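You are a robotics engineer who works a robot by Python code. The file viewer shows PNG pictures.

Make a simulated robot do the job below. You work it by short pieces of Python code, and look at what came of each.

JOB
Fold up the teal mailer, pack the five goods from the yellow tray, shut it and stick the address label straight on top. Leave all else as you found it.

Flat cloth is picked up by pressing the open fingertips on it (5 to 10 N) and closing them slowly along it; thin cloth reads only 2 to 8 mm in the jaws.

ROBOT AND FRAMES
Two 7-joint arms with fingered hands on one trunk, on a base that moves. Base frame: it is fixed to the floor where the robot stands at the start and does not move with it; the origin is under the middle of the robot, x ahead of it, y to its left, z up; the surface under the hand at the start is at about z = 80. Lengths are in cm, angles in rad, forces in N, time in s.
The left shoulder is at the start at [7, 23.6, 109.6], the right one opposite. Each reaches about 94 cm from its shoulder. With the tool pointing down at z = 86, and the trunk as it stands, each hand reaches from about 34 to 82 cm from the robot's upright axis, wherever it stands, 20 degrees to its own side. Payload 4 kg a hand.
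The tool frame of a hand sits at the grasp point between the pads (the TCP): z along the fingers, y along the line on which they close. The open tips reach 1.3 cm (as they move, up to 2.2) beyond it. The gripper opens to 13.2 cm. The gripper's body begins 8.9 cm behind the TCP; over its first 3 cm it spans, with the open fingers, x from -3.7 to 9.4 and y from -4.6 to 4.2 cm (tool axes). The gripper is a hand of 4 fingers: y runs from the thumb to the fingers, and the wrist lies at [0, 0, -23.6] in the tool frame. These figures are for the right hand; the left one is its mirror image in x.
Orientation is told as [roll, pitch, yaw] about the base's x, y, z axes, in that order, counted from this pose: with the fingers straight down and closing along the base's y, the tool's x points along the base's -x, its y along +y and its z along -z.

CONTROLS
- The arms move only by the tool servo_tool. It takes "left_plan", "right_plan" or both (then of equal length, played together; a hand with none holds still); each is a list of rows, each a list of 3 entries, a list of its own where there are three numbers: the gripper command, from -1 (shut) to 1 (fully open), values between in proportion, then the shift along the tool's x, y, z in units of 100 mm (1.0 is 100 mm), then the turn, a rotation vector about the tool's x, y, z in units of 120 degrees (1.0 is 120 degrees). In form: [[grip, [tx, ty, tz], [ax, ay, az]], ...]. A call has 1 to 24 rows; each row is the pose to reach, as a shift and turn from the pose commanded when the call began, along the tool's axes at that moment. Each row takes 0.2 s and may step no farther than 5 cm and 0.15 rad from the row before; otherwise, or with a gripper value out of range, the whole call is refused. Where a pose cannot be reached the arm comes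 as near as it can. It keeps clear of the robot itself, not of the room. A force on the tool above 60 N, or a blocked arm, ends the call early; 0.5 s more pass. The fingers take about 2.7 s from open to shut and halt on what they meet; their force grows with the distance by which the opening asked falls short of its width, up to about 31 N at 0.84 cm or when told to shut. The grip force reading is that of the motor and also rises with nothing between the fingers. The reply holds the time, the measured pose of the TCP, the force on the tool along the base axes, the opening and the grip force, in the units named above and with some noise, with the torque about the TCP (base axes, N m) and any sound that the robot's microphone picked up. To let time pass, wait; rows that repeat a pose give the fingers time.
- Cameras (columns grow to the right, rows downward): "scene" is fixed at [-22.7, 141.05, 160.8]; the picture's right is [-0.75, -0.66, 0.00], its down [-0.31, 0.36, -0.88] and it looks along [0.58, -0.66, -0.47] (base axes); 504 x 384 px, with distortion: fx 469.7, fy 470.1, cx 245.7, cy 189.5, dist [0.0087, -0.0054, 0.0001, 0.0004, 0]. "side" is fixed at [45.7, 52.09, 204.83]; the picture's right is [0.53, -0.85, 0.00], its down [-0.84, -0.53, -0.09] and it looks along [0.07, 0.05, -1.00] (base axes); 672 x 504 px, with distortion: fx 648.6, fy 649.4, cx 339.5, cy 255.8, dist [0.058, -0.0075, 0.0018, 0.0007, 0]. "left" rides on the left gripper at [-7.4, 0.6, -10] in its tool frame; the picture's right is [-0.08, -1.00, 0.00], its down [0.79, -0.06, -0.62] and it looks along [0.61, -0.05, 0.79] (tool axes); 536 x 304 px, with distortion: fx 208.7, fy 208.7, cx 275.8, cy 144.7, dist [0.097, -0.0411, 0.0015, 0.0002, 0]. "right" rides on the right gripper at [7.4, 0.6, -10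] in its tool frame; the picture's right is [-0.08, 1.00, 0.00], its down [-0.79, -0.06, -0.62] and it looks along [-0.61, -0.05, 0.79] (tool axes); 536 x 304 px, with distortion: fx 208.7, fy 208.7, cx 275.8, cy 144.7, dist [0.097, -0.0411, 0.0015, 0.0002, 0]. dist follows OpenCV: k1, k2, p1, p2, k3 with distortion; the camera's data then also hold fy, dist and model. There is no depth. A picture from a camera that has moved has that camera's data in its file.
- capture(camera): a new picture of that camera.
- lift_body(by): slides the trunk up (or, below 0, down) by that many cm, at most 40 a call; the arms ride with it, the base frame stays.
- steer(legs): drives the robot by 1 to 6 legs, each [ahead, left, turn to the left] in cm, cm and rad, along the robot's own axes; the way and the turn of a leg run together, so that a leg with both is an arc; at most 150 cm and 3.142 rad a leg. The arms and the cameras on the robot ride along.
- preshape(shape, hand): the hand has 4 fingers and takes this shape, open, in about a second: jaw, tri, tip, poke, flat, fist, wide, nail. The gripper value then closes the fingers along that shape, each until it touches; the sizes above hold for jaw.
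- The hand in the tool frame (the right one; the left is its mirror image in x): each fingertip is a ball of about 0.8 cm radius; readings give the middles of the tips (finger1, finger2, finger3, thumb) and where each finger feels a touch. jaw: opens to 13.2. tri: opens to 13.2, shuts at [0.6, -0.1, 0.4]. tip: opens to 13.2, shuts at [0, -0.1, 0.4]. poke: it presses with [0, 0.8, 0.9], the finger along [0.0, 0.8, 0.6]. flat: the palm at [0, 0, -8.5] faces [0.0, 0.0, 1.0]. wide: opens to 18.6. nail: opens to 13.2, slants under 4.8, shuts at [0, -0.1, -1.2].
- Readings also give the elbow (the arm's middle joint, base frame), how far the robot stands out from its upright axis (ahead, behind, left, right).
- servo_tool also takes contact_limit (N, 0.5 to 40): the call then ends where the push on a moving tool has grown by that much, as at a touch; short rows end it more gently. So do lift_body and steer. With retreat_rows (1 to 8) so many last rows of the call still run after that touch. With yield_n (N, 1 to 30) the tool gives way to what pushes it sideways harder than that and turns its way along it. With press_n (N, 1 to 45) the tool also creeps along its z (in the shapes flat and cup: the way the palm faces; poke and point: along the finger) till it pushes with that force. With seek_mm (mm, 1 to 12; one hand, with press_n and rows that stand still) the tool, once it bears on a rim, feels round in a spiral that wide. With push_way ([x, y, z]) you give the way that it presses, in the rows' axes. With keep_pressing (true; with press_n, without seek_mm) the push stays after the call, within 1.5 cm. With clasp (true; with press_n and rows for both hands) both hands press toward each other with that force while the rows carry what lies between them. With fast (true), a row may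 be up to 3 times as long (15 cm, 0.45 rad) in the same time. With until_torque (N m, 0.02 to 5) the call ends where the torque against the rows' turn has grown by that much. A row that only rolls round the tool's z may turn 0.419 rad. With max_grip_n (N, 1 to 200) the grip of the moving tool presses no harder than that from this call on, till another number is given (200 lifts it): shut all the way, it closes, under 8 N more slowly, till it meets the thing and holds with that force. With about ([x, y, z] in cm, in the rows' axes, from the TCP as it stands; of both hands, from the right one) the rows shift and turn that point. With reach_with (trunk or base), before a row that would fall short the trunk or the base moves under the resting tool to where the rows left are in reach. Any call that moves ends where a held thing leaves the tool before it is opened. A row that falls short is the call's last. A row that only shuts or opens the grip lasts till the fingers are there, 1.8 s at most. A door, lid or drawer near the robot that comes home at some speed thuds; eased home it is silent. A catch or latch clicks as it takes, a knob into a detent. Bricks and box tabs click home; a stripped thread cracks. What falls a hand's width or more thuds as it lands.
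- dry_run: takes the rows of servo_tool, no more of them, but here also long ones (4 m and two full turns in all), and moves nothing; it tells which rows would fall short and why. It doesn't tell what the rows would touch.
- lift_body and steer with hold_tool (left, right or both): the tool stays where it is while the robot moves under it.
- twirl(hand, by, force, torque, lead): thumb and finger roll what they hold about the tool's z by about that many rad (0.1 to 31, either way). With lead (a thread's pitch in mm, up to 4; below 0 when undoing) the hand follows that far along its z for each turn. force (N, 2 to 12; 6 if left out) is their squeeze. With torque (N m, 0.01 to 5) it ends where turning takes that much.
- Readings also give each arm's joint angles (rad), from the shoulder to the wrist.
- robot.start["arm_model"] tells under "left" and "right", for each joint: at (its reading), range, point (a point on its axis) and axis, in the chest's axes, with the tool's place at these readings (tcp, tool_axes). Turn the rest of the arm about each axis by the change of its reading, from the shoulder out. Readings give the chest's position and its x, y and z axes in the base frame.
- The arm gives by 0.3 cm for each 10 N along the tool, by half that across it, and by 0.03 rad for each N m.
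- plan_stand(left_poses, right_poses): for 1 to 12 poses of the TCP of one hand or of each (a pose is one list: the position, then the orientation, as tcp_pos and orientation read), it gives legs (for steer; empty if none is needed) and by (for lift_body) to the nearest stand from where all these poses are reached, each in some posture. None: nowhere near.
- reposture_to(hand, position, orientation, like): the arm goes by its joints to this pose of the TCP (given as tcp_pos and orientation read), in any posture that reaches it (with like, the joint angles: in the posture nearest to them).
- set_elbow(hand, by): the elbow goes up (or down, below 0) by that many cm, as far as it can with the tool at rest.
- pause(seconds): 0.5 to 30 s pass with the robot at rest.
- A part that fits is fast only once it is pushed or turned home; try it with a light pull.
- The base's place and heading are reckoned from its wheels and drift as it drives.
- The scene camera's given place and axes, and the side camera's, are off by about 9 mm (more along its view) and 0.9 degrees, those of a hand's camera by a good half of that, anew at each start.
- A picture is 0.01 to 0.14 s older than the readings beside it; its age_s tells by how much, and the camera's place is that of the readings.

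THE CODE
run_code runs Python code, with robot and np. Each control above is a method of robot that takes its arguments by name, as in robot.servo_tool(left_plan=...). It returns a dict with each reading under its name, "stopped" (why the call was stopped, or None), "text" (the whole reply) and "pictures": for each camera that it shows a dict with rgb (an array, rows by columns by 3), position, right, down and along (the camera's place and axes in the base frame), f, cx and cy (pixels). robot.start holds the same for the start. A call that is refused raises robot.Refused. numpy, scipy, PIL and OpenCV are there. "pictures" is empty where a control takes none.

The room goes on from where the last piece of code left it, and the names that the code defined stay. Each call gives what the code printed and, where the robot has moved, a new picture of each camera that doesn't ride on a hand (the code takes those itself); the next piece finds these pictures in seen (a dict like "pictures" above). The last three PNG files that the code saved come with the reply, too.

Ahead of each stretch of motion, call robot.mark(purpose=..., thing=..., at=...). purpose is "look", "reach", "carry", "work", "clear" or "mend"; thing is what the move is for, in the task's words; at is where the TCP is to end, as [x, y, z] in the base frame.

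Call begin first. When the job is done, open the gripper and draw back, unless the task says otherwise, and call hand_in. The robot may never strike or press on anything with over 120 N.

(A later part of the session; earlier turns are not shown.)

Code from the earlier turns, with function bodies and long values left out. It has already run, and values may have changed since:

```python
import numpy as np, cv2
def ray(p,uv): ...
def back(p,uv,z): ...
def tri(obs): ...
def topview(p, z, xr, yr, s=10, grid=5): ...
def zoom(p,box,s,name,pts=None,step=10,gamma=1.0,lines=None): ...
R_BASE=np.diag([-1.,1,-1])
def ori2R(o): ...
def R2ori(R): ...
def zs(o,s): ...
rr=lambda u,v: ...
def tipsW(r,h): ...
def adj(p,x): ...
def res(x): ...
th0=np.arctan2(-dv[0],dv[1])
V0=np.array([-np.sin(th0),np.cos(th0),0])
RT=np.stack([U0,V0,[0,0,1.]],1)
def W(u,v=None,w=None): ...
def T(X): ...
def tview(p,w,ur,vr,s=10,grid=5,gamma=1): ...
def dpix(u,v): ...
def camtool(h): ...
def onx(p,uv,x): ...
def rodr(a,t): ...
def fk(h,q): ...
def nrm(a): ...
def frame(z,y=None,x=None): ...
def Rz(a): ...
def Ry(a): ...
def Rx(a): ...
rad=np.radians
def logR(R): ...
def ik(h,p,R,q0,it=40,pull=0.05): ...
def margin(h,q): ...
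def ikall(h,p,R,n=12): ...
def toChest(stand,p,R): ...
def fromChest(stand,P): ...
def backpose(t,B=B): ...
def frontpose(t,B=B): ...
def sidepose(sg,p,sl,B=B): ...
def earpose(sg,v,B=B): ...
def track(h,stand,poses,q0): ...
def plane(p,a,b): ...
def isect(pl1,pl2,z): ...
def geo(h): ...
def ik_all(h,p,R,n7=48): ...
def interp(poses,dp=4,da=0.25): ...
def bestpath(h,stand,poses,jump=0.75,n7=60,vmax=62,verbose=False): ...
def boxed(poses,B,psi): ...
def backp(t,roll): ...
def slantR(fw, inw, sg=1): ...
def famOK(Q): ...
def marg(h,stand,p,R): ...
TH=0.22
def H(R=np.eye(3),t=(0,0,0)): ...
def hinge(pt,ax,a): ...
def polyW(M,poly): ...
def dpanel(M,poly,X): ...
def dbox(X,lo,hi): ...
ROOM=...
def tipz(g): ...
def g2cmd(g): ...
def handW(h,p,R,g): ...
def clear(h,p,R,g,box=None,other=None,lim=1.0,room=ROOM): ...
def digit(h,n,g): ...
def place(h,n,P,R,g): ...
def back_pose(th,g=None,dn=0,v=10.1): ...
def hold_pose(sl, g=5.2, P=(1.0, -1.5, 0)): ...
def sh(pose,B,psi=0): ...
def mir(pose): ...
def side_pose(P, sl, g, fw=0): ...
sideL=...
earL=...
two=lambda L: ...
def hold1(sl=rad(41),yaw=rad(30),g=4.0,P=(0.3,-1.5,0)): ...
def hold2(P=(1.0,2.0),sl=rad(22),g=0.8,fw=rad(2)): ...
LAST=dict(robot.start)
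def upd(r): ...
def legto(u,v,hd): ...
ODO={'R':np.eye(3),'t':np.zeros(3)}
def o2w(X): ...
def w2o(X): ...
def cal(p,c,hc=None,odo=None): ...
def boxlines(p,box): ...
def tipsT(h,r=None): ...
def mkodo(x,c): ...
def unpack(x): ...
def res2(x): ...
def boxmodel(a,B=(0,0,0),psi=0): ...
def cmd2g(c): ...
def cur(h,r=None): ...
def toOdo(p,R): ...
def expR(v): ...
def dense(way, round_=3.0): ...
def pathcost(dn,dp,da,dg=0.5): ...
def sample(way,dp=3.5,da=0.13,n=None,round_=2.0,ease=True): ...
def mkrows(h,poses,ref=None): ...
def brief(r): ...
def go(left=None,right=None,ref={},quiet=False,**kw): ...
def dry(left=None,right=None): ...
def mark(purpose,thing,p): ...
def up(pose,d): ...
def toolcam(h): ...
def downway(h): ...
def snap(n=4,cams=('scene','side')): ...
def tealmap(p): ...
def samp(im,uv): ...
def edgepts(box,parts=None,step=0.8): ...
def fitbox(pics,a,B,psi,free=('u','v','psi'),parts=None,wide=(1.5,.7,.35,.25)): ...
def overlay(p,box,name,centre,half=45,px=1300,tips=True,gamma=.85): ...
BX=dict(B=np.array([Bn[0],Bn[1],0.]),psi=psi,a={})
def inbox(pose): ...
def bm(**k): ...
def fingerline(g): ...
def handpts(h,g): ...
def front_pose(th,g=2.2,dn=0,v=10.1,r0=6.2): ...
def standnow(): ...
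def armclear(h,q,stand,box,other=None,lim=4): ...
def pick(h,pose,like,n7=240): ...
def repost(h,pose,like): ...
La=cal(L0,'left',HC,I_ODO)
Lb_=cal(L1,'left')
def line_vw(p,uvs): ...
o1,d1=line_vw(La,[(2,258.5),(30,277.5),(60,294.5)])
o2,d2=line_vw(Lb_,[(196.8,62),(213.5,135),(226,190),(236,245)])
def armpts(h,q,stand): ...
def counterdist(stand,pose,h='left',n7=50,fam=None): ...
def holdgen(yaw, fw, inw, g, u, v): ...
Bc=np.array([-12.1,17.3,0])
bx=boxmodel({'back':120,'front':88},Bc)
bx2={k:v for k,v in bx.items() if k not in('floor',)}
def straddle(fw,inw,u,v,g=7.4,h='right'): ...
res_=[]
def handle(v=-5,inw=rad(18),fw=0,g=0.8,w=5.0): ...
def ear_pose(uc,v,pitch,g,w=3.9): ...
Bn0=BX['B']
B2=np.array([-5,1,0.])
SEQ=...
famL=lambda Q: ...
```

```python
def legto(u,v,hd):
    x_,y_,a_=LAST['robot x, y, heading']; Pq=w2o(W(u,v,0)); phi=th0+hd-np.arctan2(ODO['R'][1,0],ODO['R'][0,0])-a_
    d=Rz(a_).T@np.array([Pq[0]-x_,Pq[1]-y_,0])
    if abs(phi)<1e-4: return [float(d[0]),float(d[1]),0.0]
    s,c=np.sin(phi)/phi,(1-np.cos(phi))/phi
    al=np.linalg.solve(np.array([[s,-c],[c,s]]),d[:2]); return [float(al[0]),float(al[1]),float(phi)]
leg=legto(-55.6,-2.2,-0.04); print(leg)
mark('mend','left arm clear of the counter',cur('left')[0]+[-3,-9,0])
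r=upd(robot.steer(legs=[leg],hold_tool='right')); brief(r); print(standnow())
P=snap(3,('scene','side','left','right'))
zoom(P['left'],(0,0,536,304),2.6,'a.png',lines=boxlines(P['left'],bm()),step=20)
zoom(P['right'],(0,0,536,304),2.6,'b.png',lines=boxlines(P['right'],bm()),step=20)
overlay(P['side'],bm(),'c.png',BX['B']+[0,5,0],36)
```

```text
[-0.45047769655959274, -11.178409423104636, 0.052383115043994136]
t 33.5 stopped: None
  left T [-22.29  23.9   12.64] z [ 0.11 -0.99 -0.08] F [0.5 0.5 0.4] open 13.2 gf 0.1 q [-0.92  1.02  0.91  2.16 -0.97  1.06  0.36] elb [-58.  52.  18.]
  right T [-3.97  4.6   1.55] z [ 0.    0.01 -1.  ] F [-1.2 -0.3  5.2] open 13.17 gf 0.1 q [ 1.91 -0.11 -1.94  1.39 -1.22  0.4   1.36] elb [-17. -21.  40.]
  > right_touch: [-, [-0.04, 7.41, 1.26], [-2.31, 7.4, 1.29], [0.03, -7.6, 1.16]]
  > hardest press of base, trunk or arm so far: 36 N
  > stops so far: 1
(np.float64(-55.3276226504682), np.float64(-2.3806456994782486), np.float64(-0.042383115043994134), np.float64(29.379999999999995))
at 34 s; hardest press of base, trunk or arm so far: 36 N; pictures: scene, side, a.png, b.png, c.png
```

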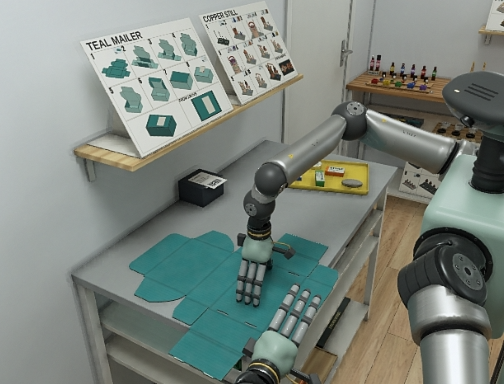

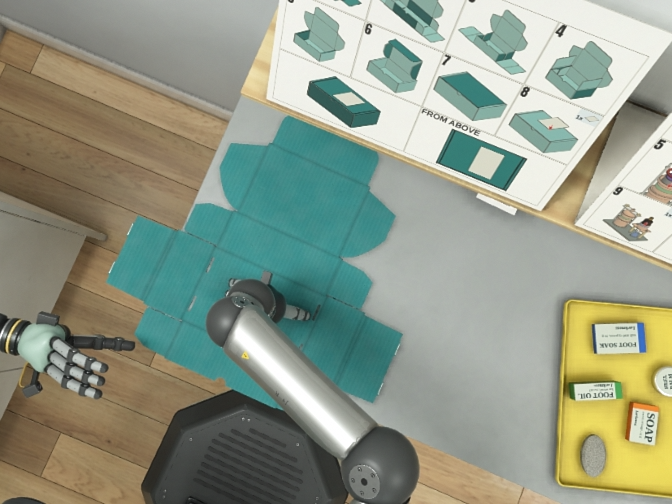

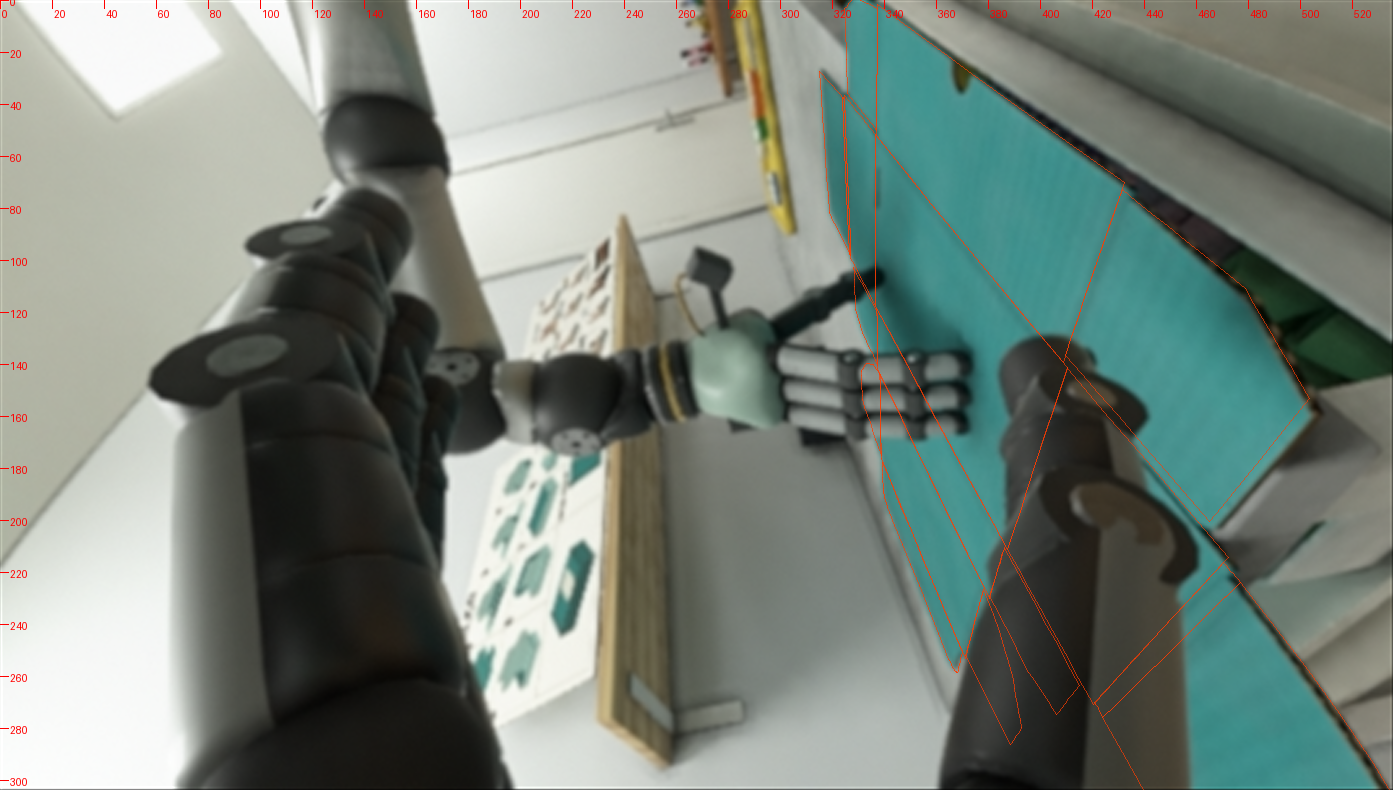

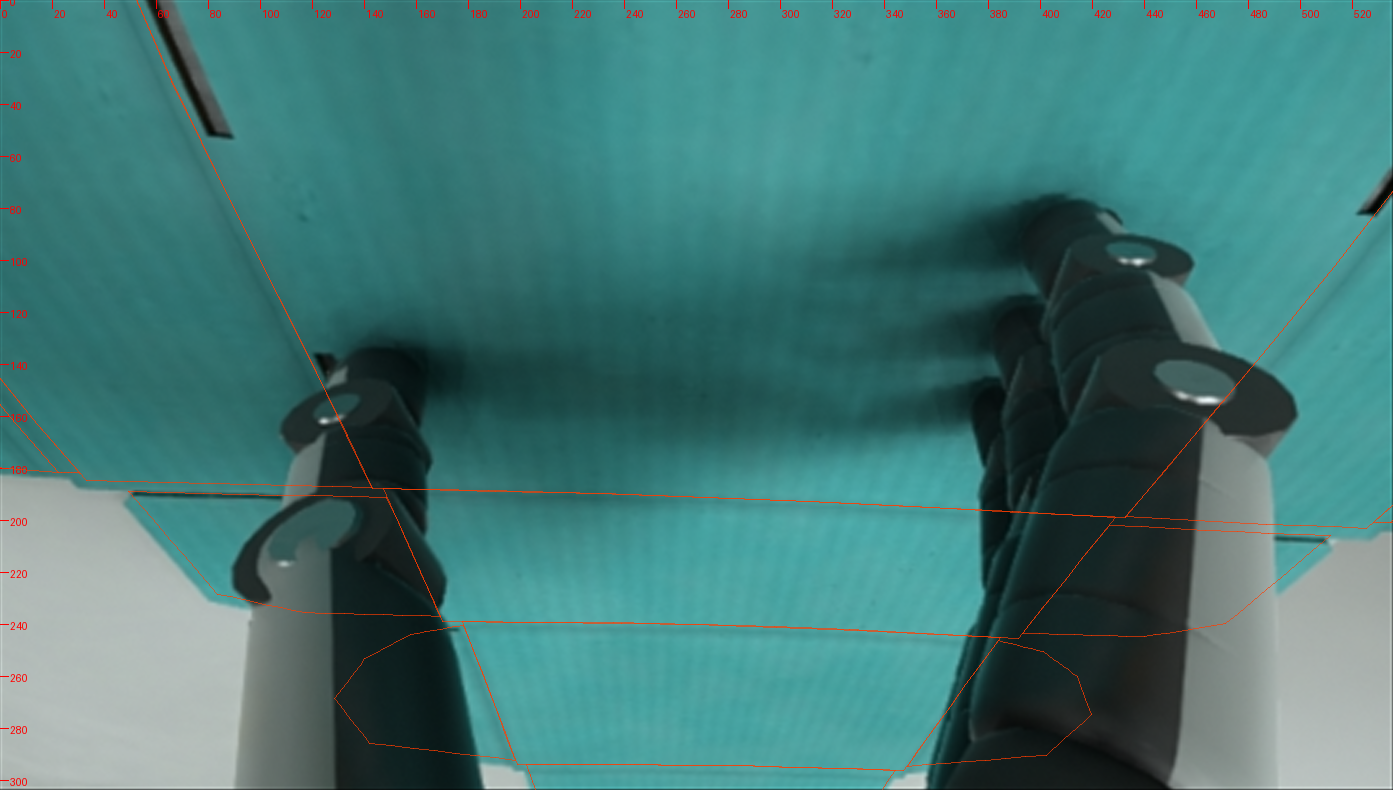

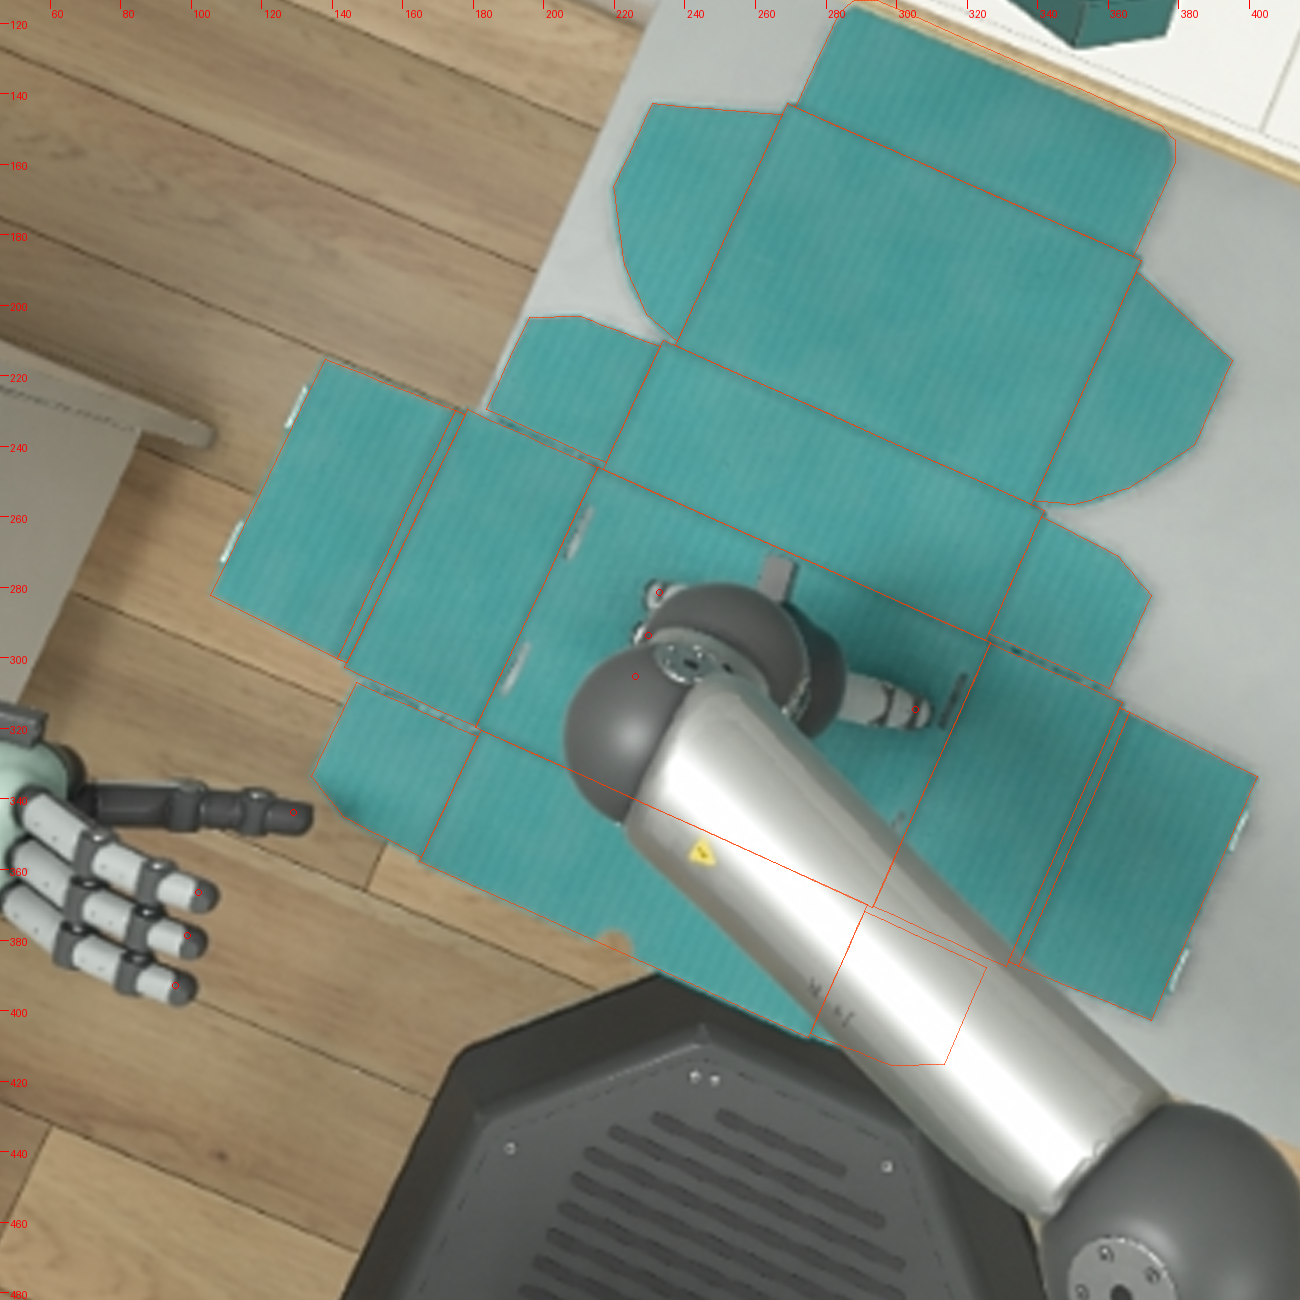

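```python
def chk(h,pl,box,other=None,lim=0.6,skip=()):
    worst={}
    for i,ps in enumerate(pl):
        b=box(i) if callable(box) else box; o=other(i) if callable(other) else other
        for d,k,n in clear(h,*ps,b,o,lim):
            if any(k.startswith(a_) and n.startswith(b_) for a_,b_ in skip): continue
            if (k,n) not in worst or d<worst[(k,n)][0]: worst[(k,n)]=(d,i)
    print(h,len(pl),'rows; near:',sorted([(v[0],v[1],*k) for k,v in worst.items()])[:10])
def chkarm(pl,step=2):
    s=standnow(); print('counter clearance (any elbow)',[round(float(counterdist(s,p_,fam=famL)),1) for p_ in pl[::step]])
c=cur('left')
w1=up(inbox(front_pose(0,5.5,3.0,12.5)),[-3.2,0,0]); w2=up(inbox(front_pose(0,3.2,-1.0,10.6)),[-3.2,0,0]); w3=inbox(front_pose(0,2.2,-0.6))
pl=sample([c,w1,w2,w3],dp=1.8,round_=1.2)
chk('left',pl,bm(),handW('right',*cur('right')),1.0); chkarm(pl)
arc=[inbox(front_pose(t)) for t in np.arange(0,115.1,7.2)]
dry(left=pl+arc[::2])
```

```text
left 12 rows; near: [(0.6, 11, 'thT', 'front'), (0.7, 11, 'palm', 'earFL'), (0.9, 11, 'th', 'front')]
counter clearance (any elbow) [7.6, 7.4, 7.9, 6.8, 6.7, 5.8]
DRY: every row is in reach
left fingertips at the last pose, as now bent (base frame): [[39.3, 75.2, 86.9], [38.8, 75.6, 84.7], [38.3, 76.0, 82.5], [24.2, 73.5, 87.3]]
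at 34 s; hardest press of base, trunk or arm so far: 36 N; pictures: scene, side
```

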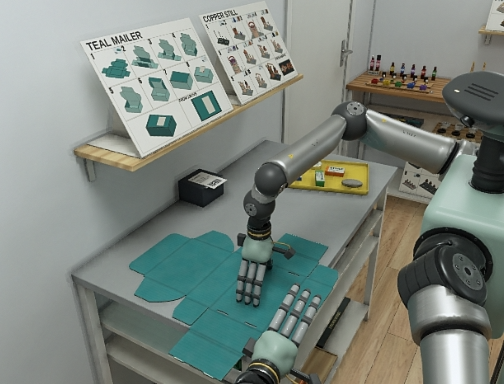

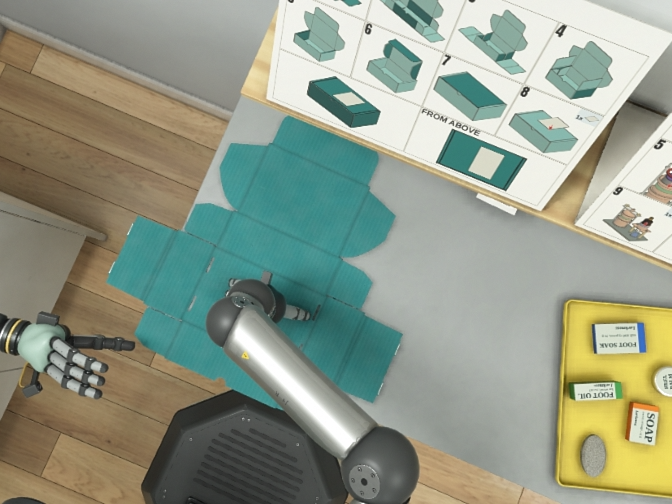

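```python
ODO['t']=ODO['t']-0.2*V0
mark('work','teal mailer: hold the floor',cur('right')[0])
c=cur('right'); r=go(right=[c]*2,press_n=14,push_way=downway('right'),keep_pressing=True,quiet=True)
c=cur('left'); pl=sample([c,w1,w2,w3],dp=1.8,round_=1.2)
mark('reach','teal mailer: front wall',w3[0])
r=go(left=pl); print(tipsT('left'),LAST['left_fingertips'])
P=snap(3,('scene','side','left'))
zoom(P['left'],(0,0,536,304),2.6,'a.png',lines=boxlines(P['left'],bm()),step=20)
```

```text
t 37.3 stopped: None
  left T [-19.43  17.52   0.93] z [ 0.18 -0.98  0.  ] F [-0.1  0.8  0.3] open 2.95 gf 5.9 q [-0.59  0.98  0.25  2.   -0.84  0.88  0.44] elb [-54.  50.  12.]
  right T [-4.13  4.5   1.5 ] z [ 0.    0.01 -1.  ] F [ 0.2 -1.  12.3] open 13.16 gf 0.0 q [ 1.91 -0.11 -1.94  1.39 -1.22  0.4   1.35] elb [-17. -21.  40.]
  > right_touch: [[2.28, 7.38, 1.09], [0.0, 7.38, 1.09], [-2.23, 7.32, 1.21], [-0.01, -7.64, 1.12]]
  > left joints allow a turn about the tool's z of: [3.84, -2.618]
  > hardest press of base, trunk or arm so far: 36 N
  > stops so far: 1
[[-21.582  16.725   3.09 ]
 [-19.291  17.092   3.01 ]
 [-17.113  17.409   3.06 ]
 [-19.38   17.248  -1.34 ]] [[-2.26, 2.16, 0.41], [0.06, 2.08, 0.45], [2.26, 2.13, 0.52], [0.0, -2.27, 0.28]]
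at 37 s; hardest press of base, trunk or arm so far: 36 N; pictures: scene, side, a.png
```

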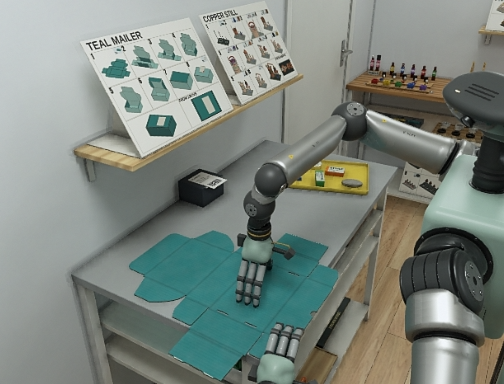

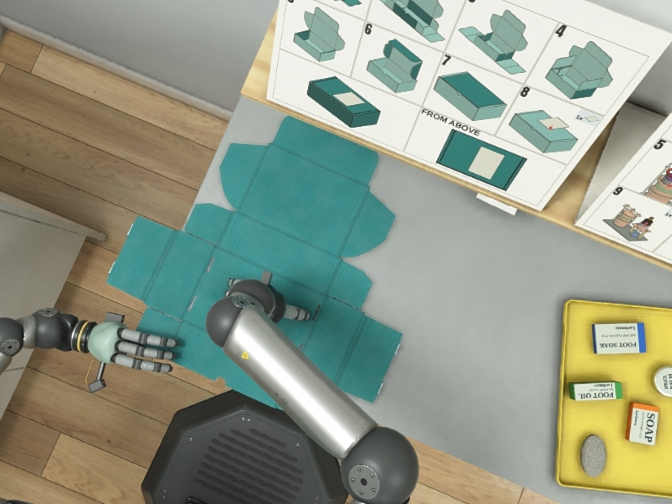

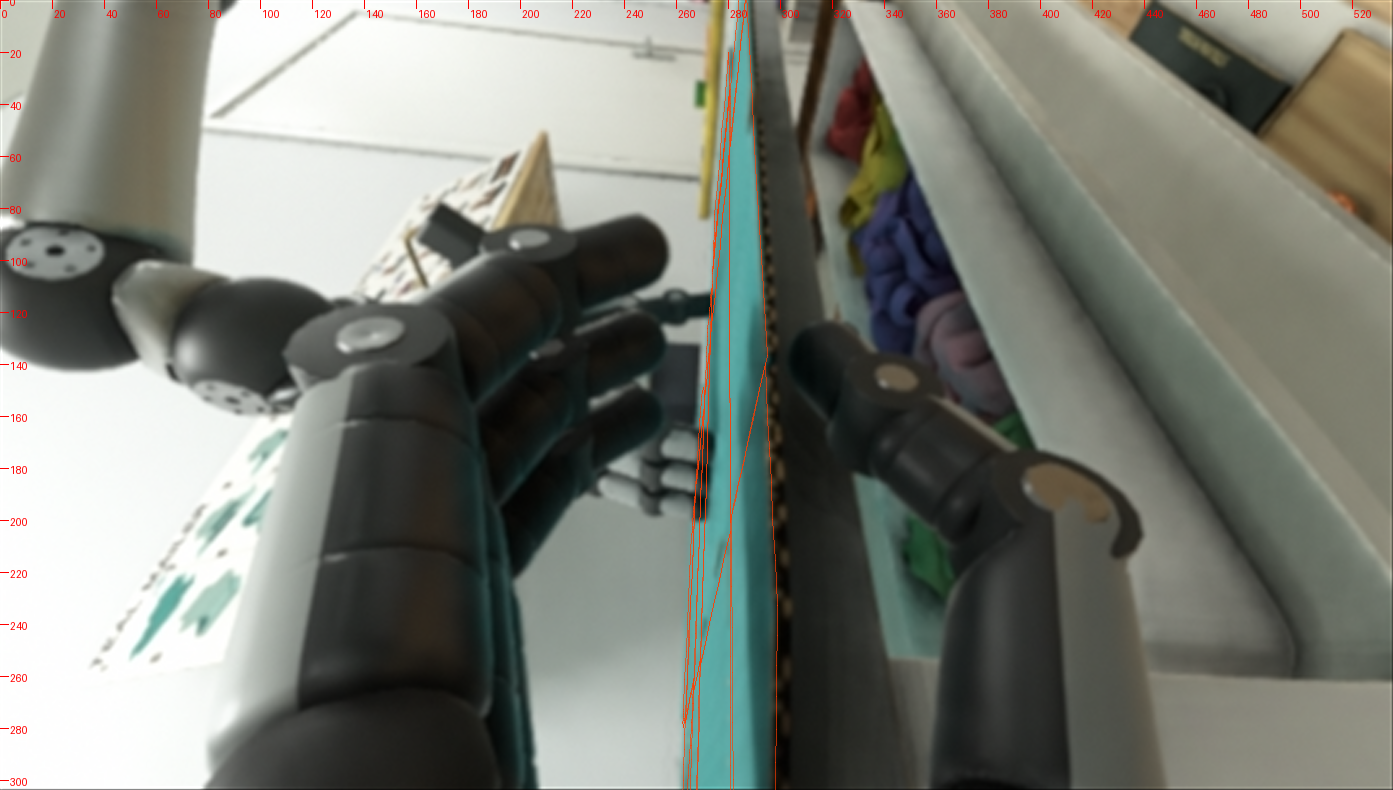

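```python
F0=np.array(upd(robot.capture(camera='left')).get('left_force',LAST['left_force']))
ths=np.r_[2,np.linspace(7,110,15),112,112]
arc=[inbox(front_pose(t)) for t in ths]
mark('work','teal mailer: fold the front wall',arc[-1][0])
r=go(left=arc); print(r['text'].count('touch'),LAST['left_torque'])
P=snap(3,('scene','side','left'))
zoom(P['left'],(0,0,536,304),2.6,'a.png',lines=boxlines(P['left'],bm(front=112)),step=20)
overlay(P['scene'],bm(front=112),'b.png',BX['B']+[0,0,0],32)
```

```text
t 41.2 stopped: None
  left T [-9.02 17.28  5.99] z [-0.07 -0.98 -0.2 ] F [-3.5  0.7 -0.1] open 2.82 gf 0.0 q [ 0.38  1.11 -0.36  1.72 -1.19  0.88  2.22] elb [-37.  51.  15.]
  right T [-3.95  4.55  1.39] z [ 0.01  0.01 -1.  ] F [ 0.8 -0.5 13.5] open 13.09 gf 0.0 q [ 1.91 -0.11 -1.94  1.39 -1.22  0.39  1.36] elb [-17. -21.  40.]
  > left_touch: [-, -, -, [0.16, -1.61, 0.35]]
  > right_touch: [[2.27, 7.33, 1.05], [0.08, 7.39, 1.17], [-2.31, 7.37, 1.19], [-0.08, -7.59, 1.12]]
  > left joints allow a turn about the tool's z of: [5.585, -0.873]
  > hardest press of base, trunk or arm so far: 36 N
  > stops so far: 1
2 [0.0, -0.03, -0.01]
at 41 s; hardest press of base, trunk or arm so far: 36 N; pictures: scene, side, a.png, b.png
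```

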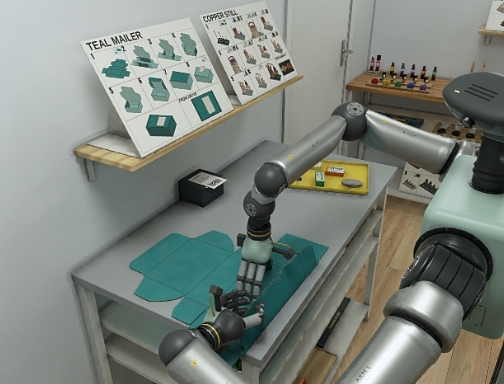

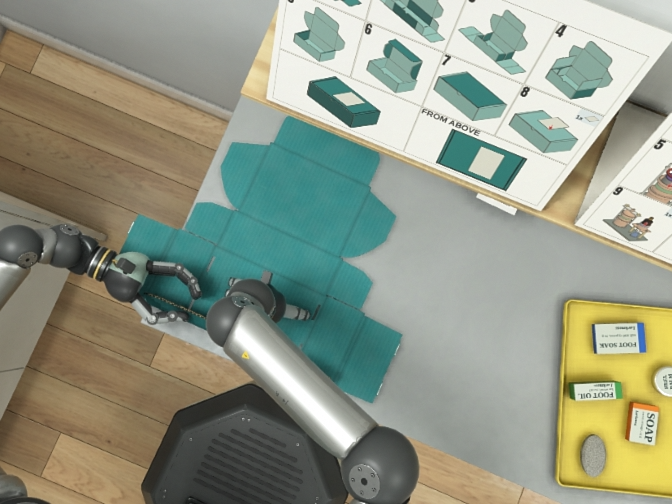

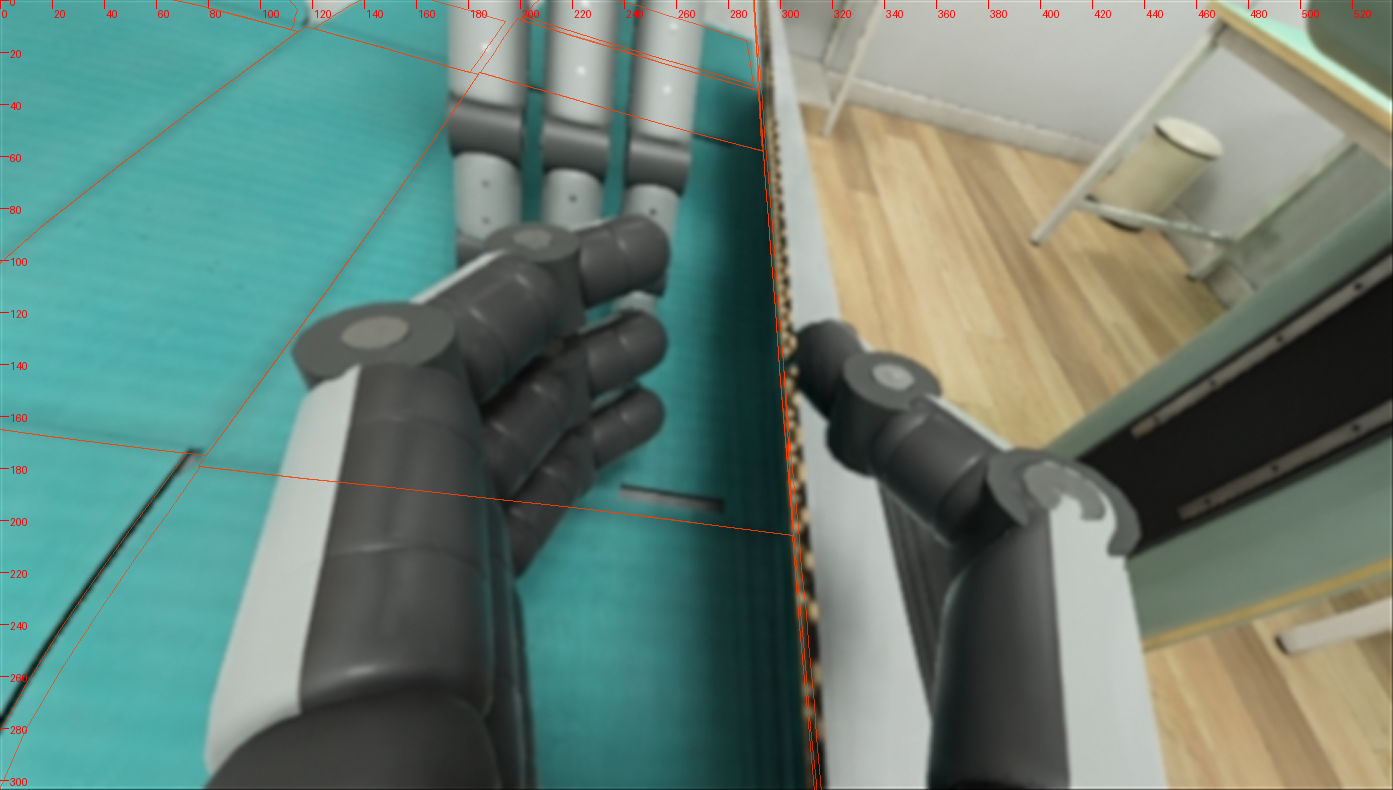

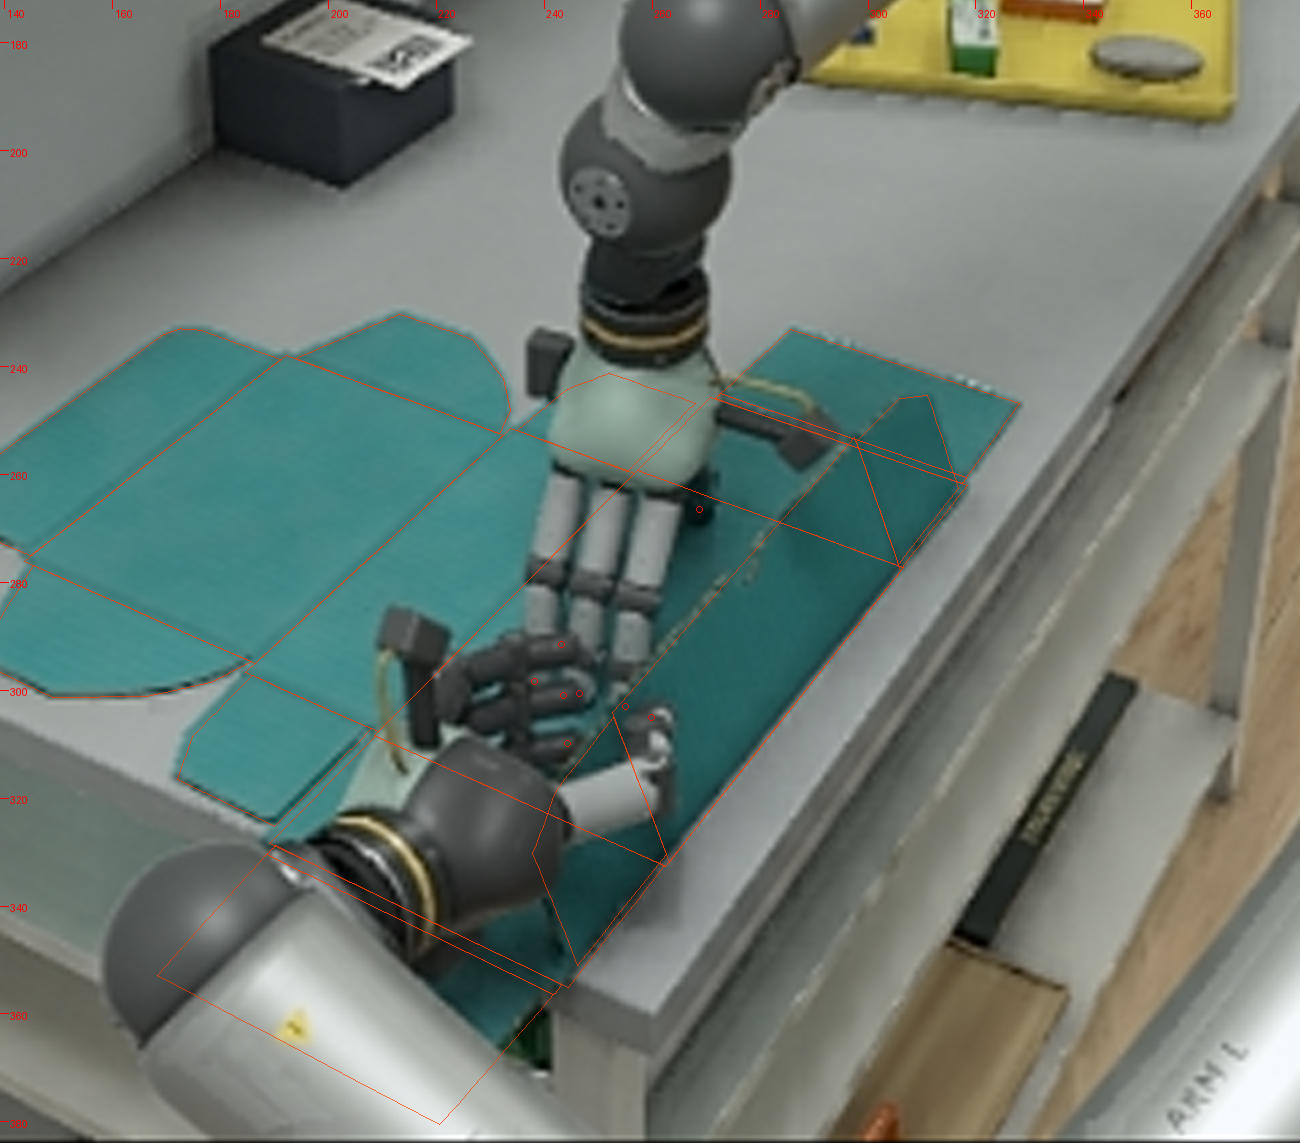

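```python
arc=[inbox(front_pose(t)) for t in (106,99,92,86,83)]
mark('clear','teal mailer: front wall',arc[-1][0])
r=go(left=arc)
P=snap(3,('scene','side','left'))
a_,B_,ps_=fitbox([P['side'],P['scene']],{'front':88},BX['B']+[0,0,.05],BX['psi'],free=('u','v','psi','front'),wide=(.6,.3)); print(a_,B_,np.degrees(ps_))
zoom(P['left'],(0,0,536,304),2.6,'a.png',lines=boxlines(P['left'],bm(front=90)),step=20)
overlay(P['scene'],bm(front=90),'b.png',BX['B']+[0,0,0],32)
```

```text
t 42.7 stopped: None
  left T [-12.44  17.46   6.45] z [ 0.   -0.98 -0.22] F [-1.7  0.4 -0.6] open 2.85 gf 0.1 q [ 0.01  1.21 -0.09  1.93 -0.97  0.85  2.07] elb [-43.  53.  17.]
  right T [-4.09  4.38  1.43] z [ 0.01  0.01 -1.  ] F [ 0.3 -1.6 14.3] open 13.19 gf 0.1 q [ 1.91 -0.11 -1.94  1.39 -1.22  0.4   1.36] elb [-17. -21.  40.]
  > left_touch: [-, -, -, [0.03, -1.49, 0.26]]
  > right_touch: [[2.26, 7.36, 1.29], [0.0, 7.37, 1.24], [-2.26, 7.4, 1.25], [0.0, -7.49, 1.09]]
  > left joints allow a turn about the tool's z of: [5.236, -1.047]
  > hardest press of base, trunk or arm so far: 36 N
  > stops so far: 1
{'front': np.float64(111.62650348309883)} [-5.45   6.753  0.05 ] -2.1524027221536954
at 43 s; hardest press of base, trunk or arm so far: 36 N; pictures: scene, side, a.png, b.png
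```

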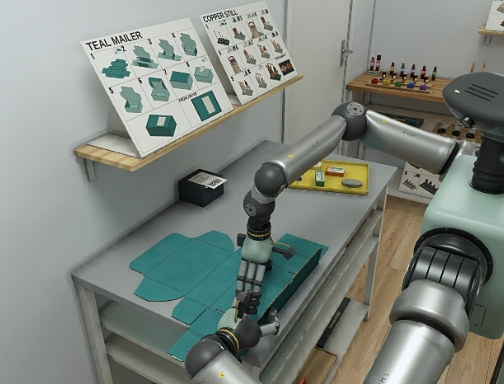

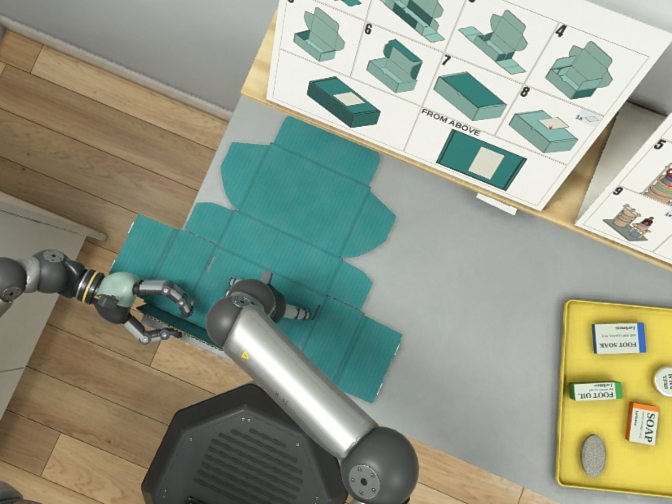

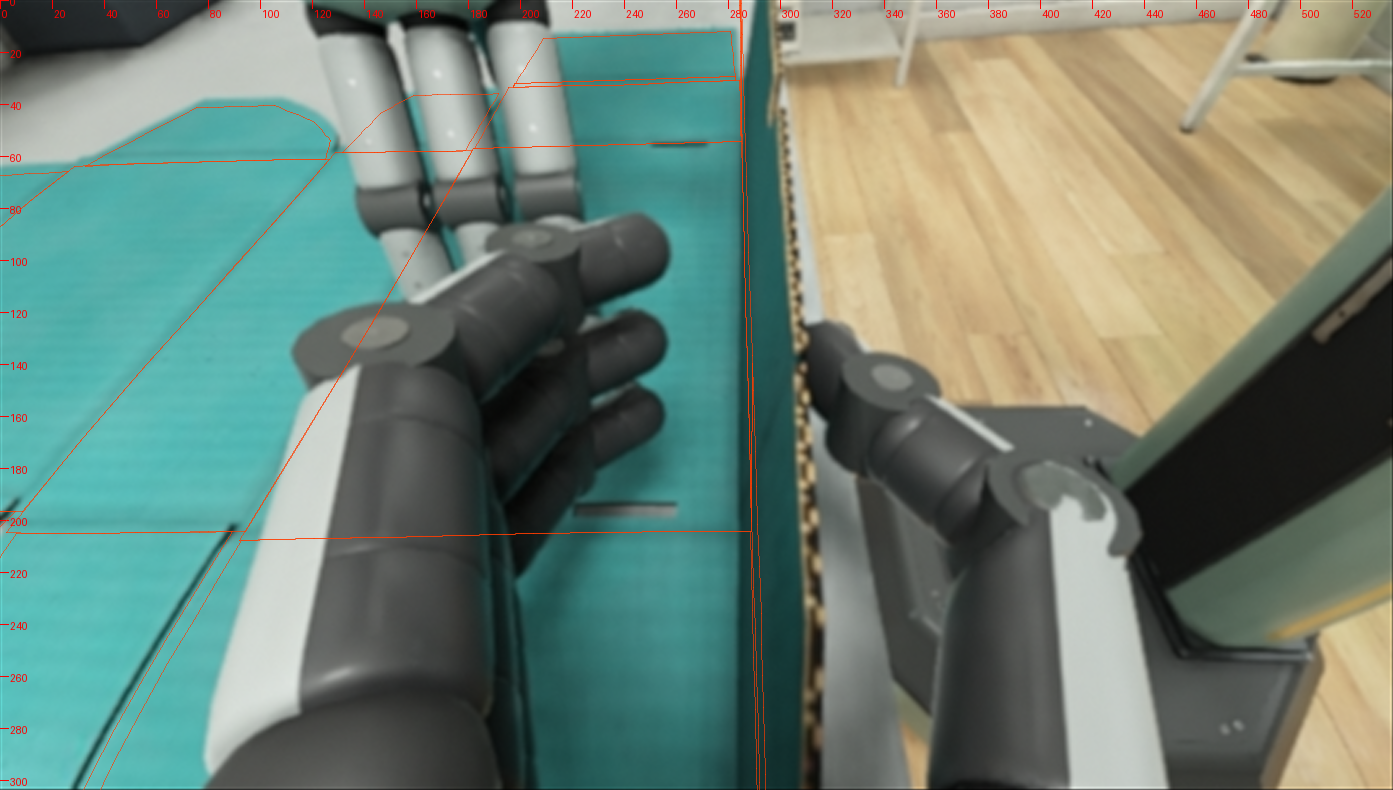

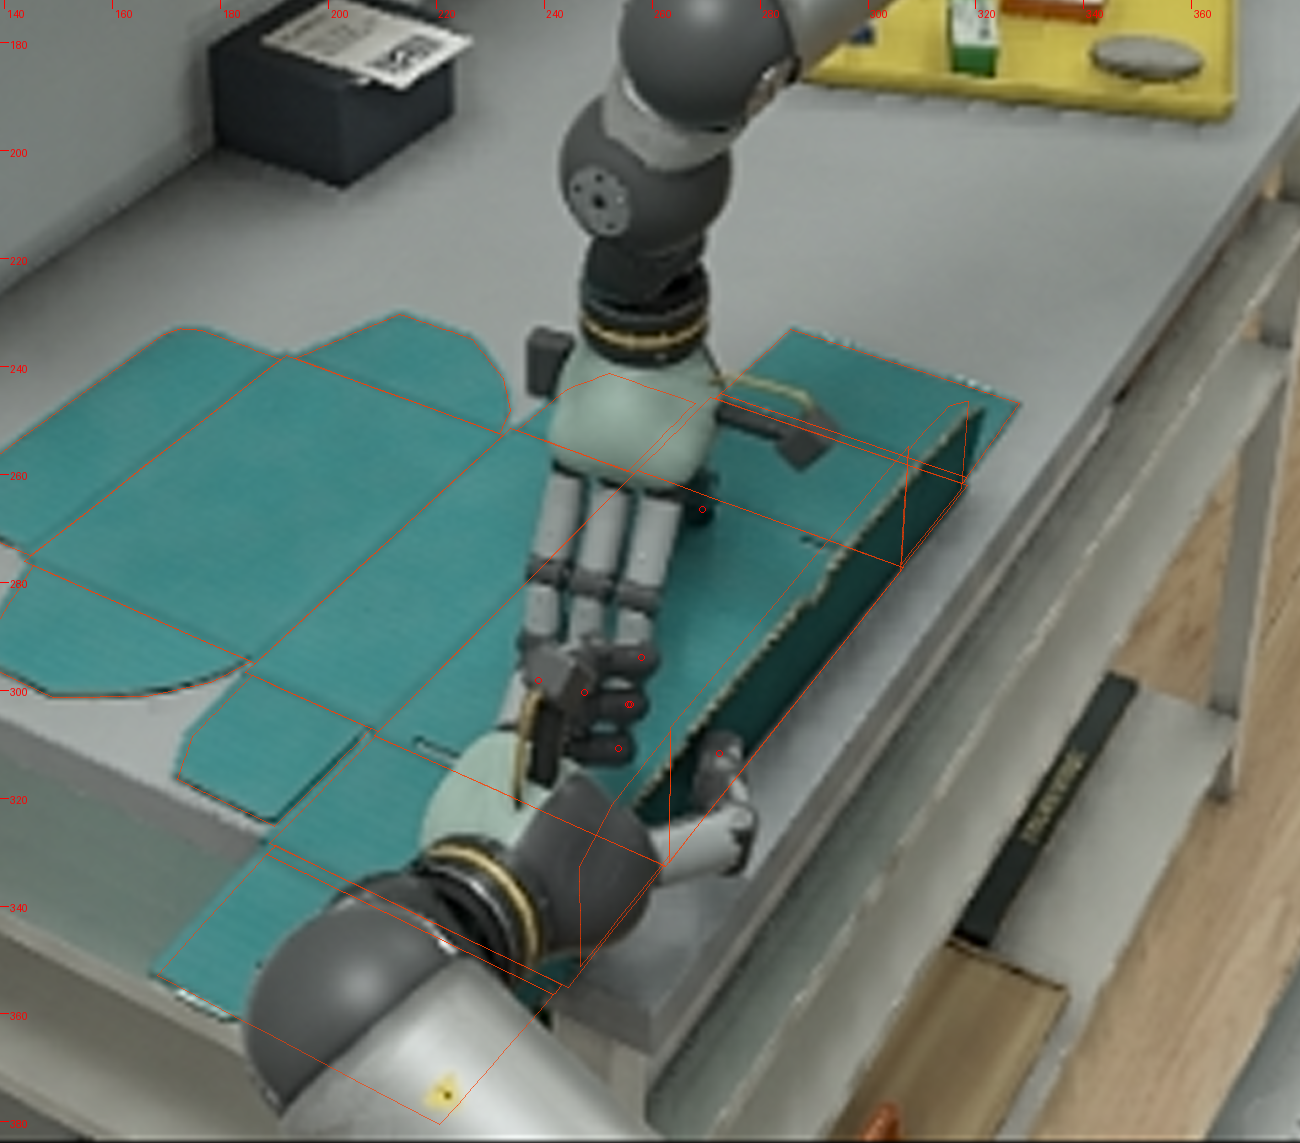

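```python
r=upd(robot.pause(seconds=1.0)); print(r['text'])
```

```text
clock: 43.7
left_tcp_pos: [29.52, 75.13, 86.45]
left_orientation: [0.523, -1.319, -1.933]
left_force: [-1.8, 0.1, -0.1]
left_mean force: [-1.56, 0.45, -0.44]
left_torque: [0.01, -0.02, 0.01]
left_grip_width: 2.76
left_gripper_force: 0.1
left_shape: jaw
left_fingertips: [[-2.38, 2.24, 0.5], [0.01, 2.26, 0.44], [2.29, 2.18, 0.47], [0.02, -2.44, 0.41]]
left_touch: [-, -, -, [-0.17, -1.55, 0.4]]
left_joint angles: [0.012, 1.211, -0.091, 1.927, -0.967, 0.853, 2.072]
left_elbow: [-6.77, 104.67, 96.92]
right_tcp_pos: [40.04, 63.7, 81.39]
right_orientation: [0.006, -0.007, 0.287]
right_force: [-0.3, -0.2, 14.7]
right_mean force: [0.56, -1.13, 14.02]
right_still pressing with: 14
right_torque: [0.02, 0.04, -0.09]
right_grip_width: 13.2
right_gripper_force: 0.0
right_shape: jaw
right_fingertips: [[2.3, 7.39, 0.46], [0.0, 7.41, 0.49], [-2.39, 7.38, 0.59], [-0.06, -7.59, 0.42]]
right_touch: [[2.29, 7.41, 1.11], [0.07, 7.5, 1.21], [-2.24, 7.45, 1.22], [-0.03, -7.54, 1.11]]
right_joint angles: [1.908, -0.113, -1.937, 1.388, -1.223, 0.396, 1.358]
right_elbow: [32.05, 36.3, 119.74]
trunk travel left (down, up): [-57.5, 36.5]
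robot x, y, heading: [-9.45, 47.56, 0.133]
stands out: [55.4, 28.8, 64.0, 29.7]
chest position: [-9.25, 47.96, 109.44]
chest axes: [[0.9911, 0.1329, -0.0018], [-0.1329, 0.9911, -0.002], [0.0015, 0.0022, 1.0]]
hardest press of base, trunk or arm so far: 36 N
stops so far: 1
at 44 s; hardest press of base, trunk or arm so far: 36 N; pictures: scene, side
```

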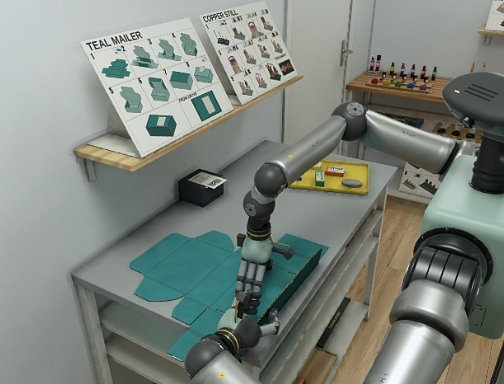

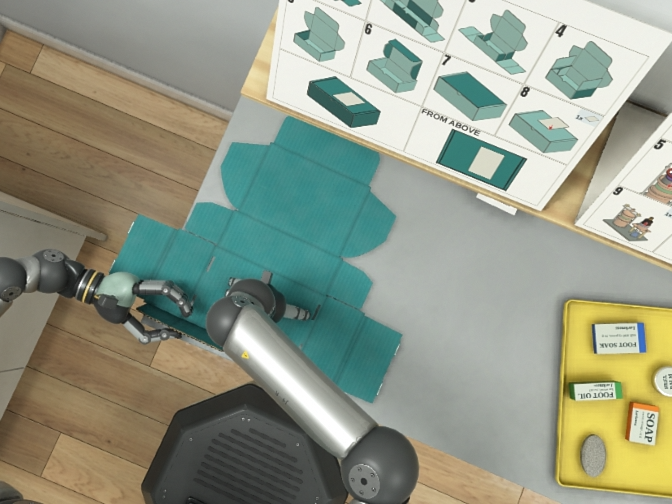

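```python
def front_pose2(th,g=2.2,dn=0,v=10.0,r0=6.3):
    t=rad(th); roll=rad(min(th,88)); tilt=rad(np.interp(th,[100,150],[12,30]))
    r=np.array([-np.cos(t),0,np.sin(t)]); n=np.array([np.sin(t),0,np.cos(t)])
    rr_=np.array([-np.cos(roll),0,np.sin(roll)])
    R=frame(np.array([0,-1,0])*np.cos(tilt)-np.sin(tilt)*rr_,x=-rr_)
    return place('left','th',np.array([-7.75,v,TH/2])+r0*r+(dn-0.8-TH/2)*n,R,g)
hF2=inbox((np.array([4.3,-2.2,1.48]),Rz(rad(2))@R_BASE,7.4))
ths=np.arange(60,161,10)
chk('left',[inbox(front_pose2(t)) for t in ths],lambda i:bm(front=ths[i]),handW('right',*hF2),1.0,skip=[('th','front')])
chk('right',[hF2]*len(ths),lambda i:bm(front=ths[i]),None,1.5,skip=[('','floor'),('','table'),('','back')])
arc=[inbox(front_pose2(t)) for t in (77,70,63,56,51)]
mark('clear','teal mailer: front wall',arc[-1][0])
r=go(left=arc)
P=snap(3,('scene','side','left'))
for t,nm_ in ((60,'a.png'),):
    zoom(P['left'],(0,0,536,304),2.6,nm_,lines=boxlines(P['left'],bm(front=t)),step=20)
overlay(P['scene'],bm(front=60),'b.png',BX['B']+[0,0,0],32)
```

```text
left 11 rows; near: [(0.2, 10, 'foT', 'floor'), (0.4, 10, 'foT', 'sideL'), (0.4, 10, 'foT', 'table'), (0.5, 10, 'fo', 'floor'), (0.5, 10, 'fo', 'sideL'), (0.6, 0, 'th', 'earFL'), (0.8, 0, 'thT', 'earFL'), (0.8, 10, 'fo', 'table'), (0.9, 0, 'palm', 'earFL')]
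right 11 rows; near: [(1.3, 0, 'thT', 'sideR'), (1.4, 10, 'fc', 'front')]
t 45.8 stopped: None
  left T [-16.02  17.3    6.08] z [ 0.1  -0.98 -0.16] F [ 0.9  0.3 -0.3] open 2.77 gf 0.0 q [-0.48  1.16  0.29  2.08 -0.81  0.81  1.57] elb [-49.  53.  17.]
  right T [-4.09  4.42  1.38] z [ 0.    0.01 -1.  ] F [ 0.9 -0.3 14.1] open 13.17 gf 0.0 q [ 1.91 -0.11 -1.94  1.39 -1.22  0.4   1.36] elb [-17. -21.  40.]
  > right_touch: [[2.28, 7.28, 1.16], [0.04, 7.45, 1.17], [-2.35, 7.36, 1.2], [-0.11, -7.57, 1.08]]
  > left joints allow a turn about the tool's z of: [4.712, -1.571]
  > hardest press of base, trunk or arm so far: 36 N
  > stops so far: 1
at 46 s; hardest press of base, trunk or arm so far: 36 N; pictures: scene, side, a.png, b.png
```

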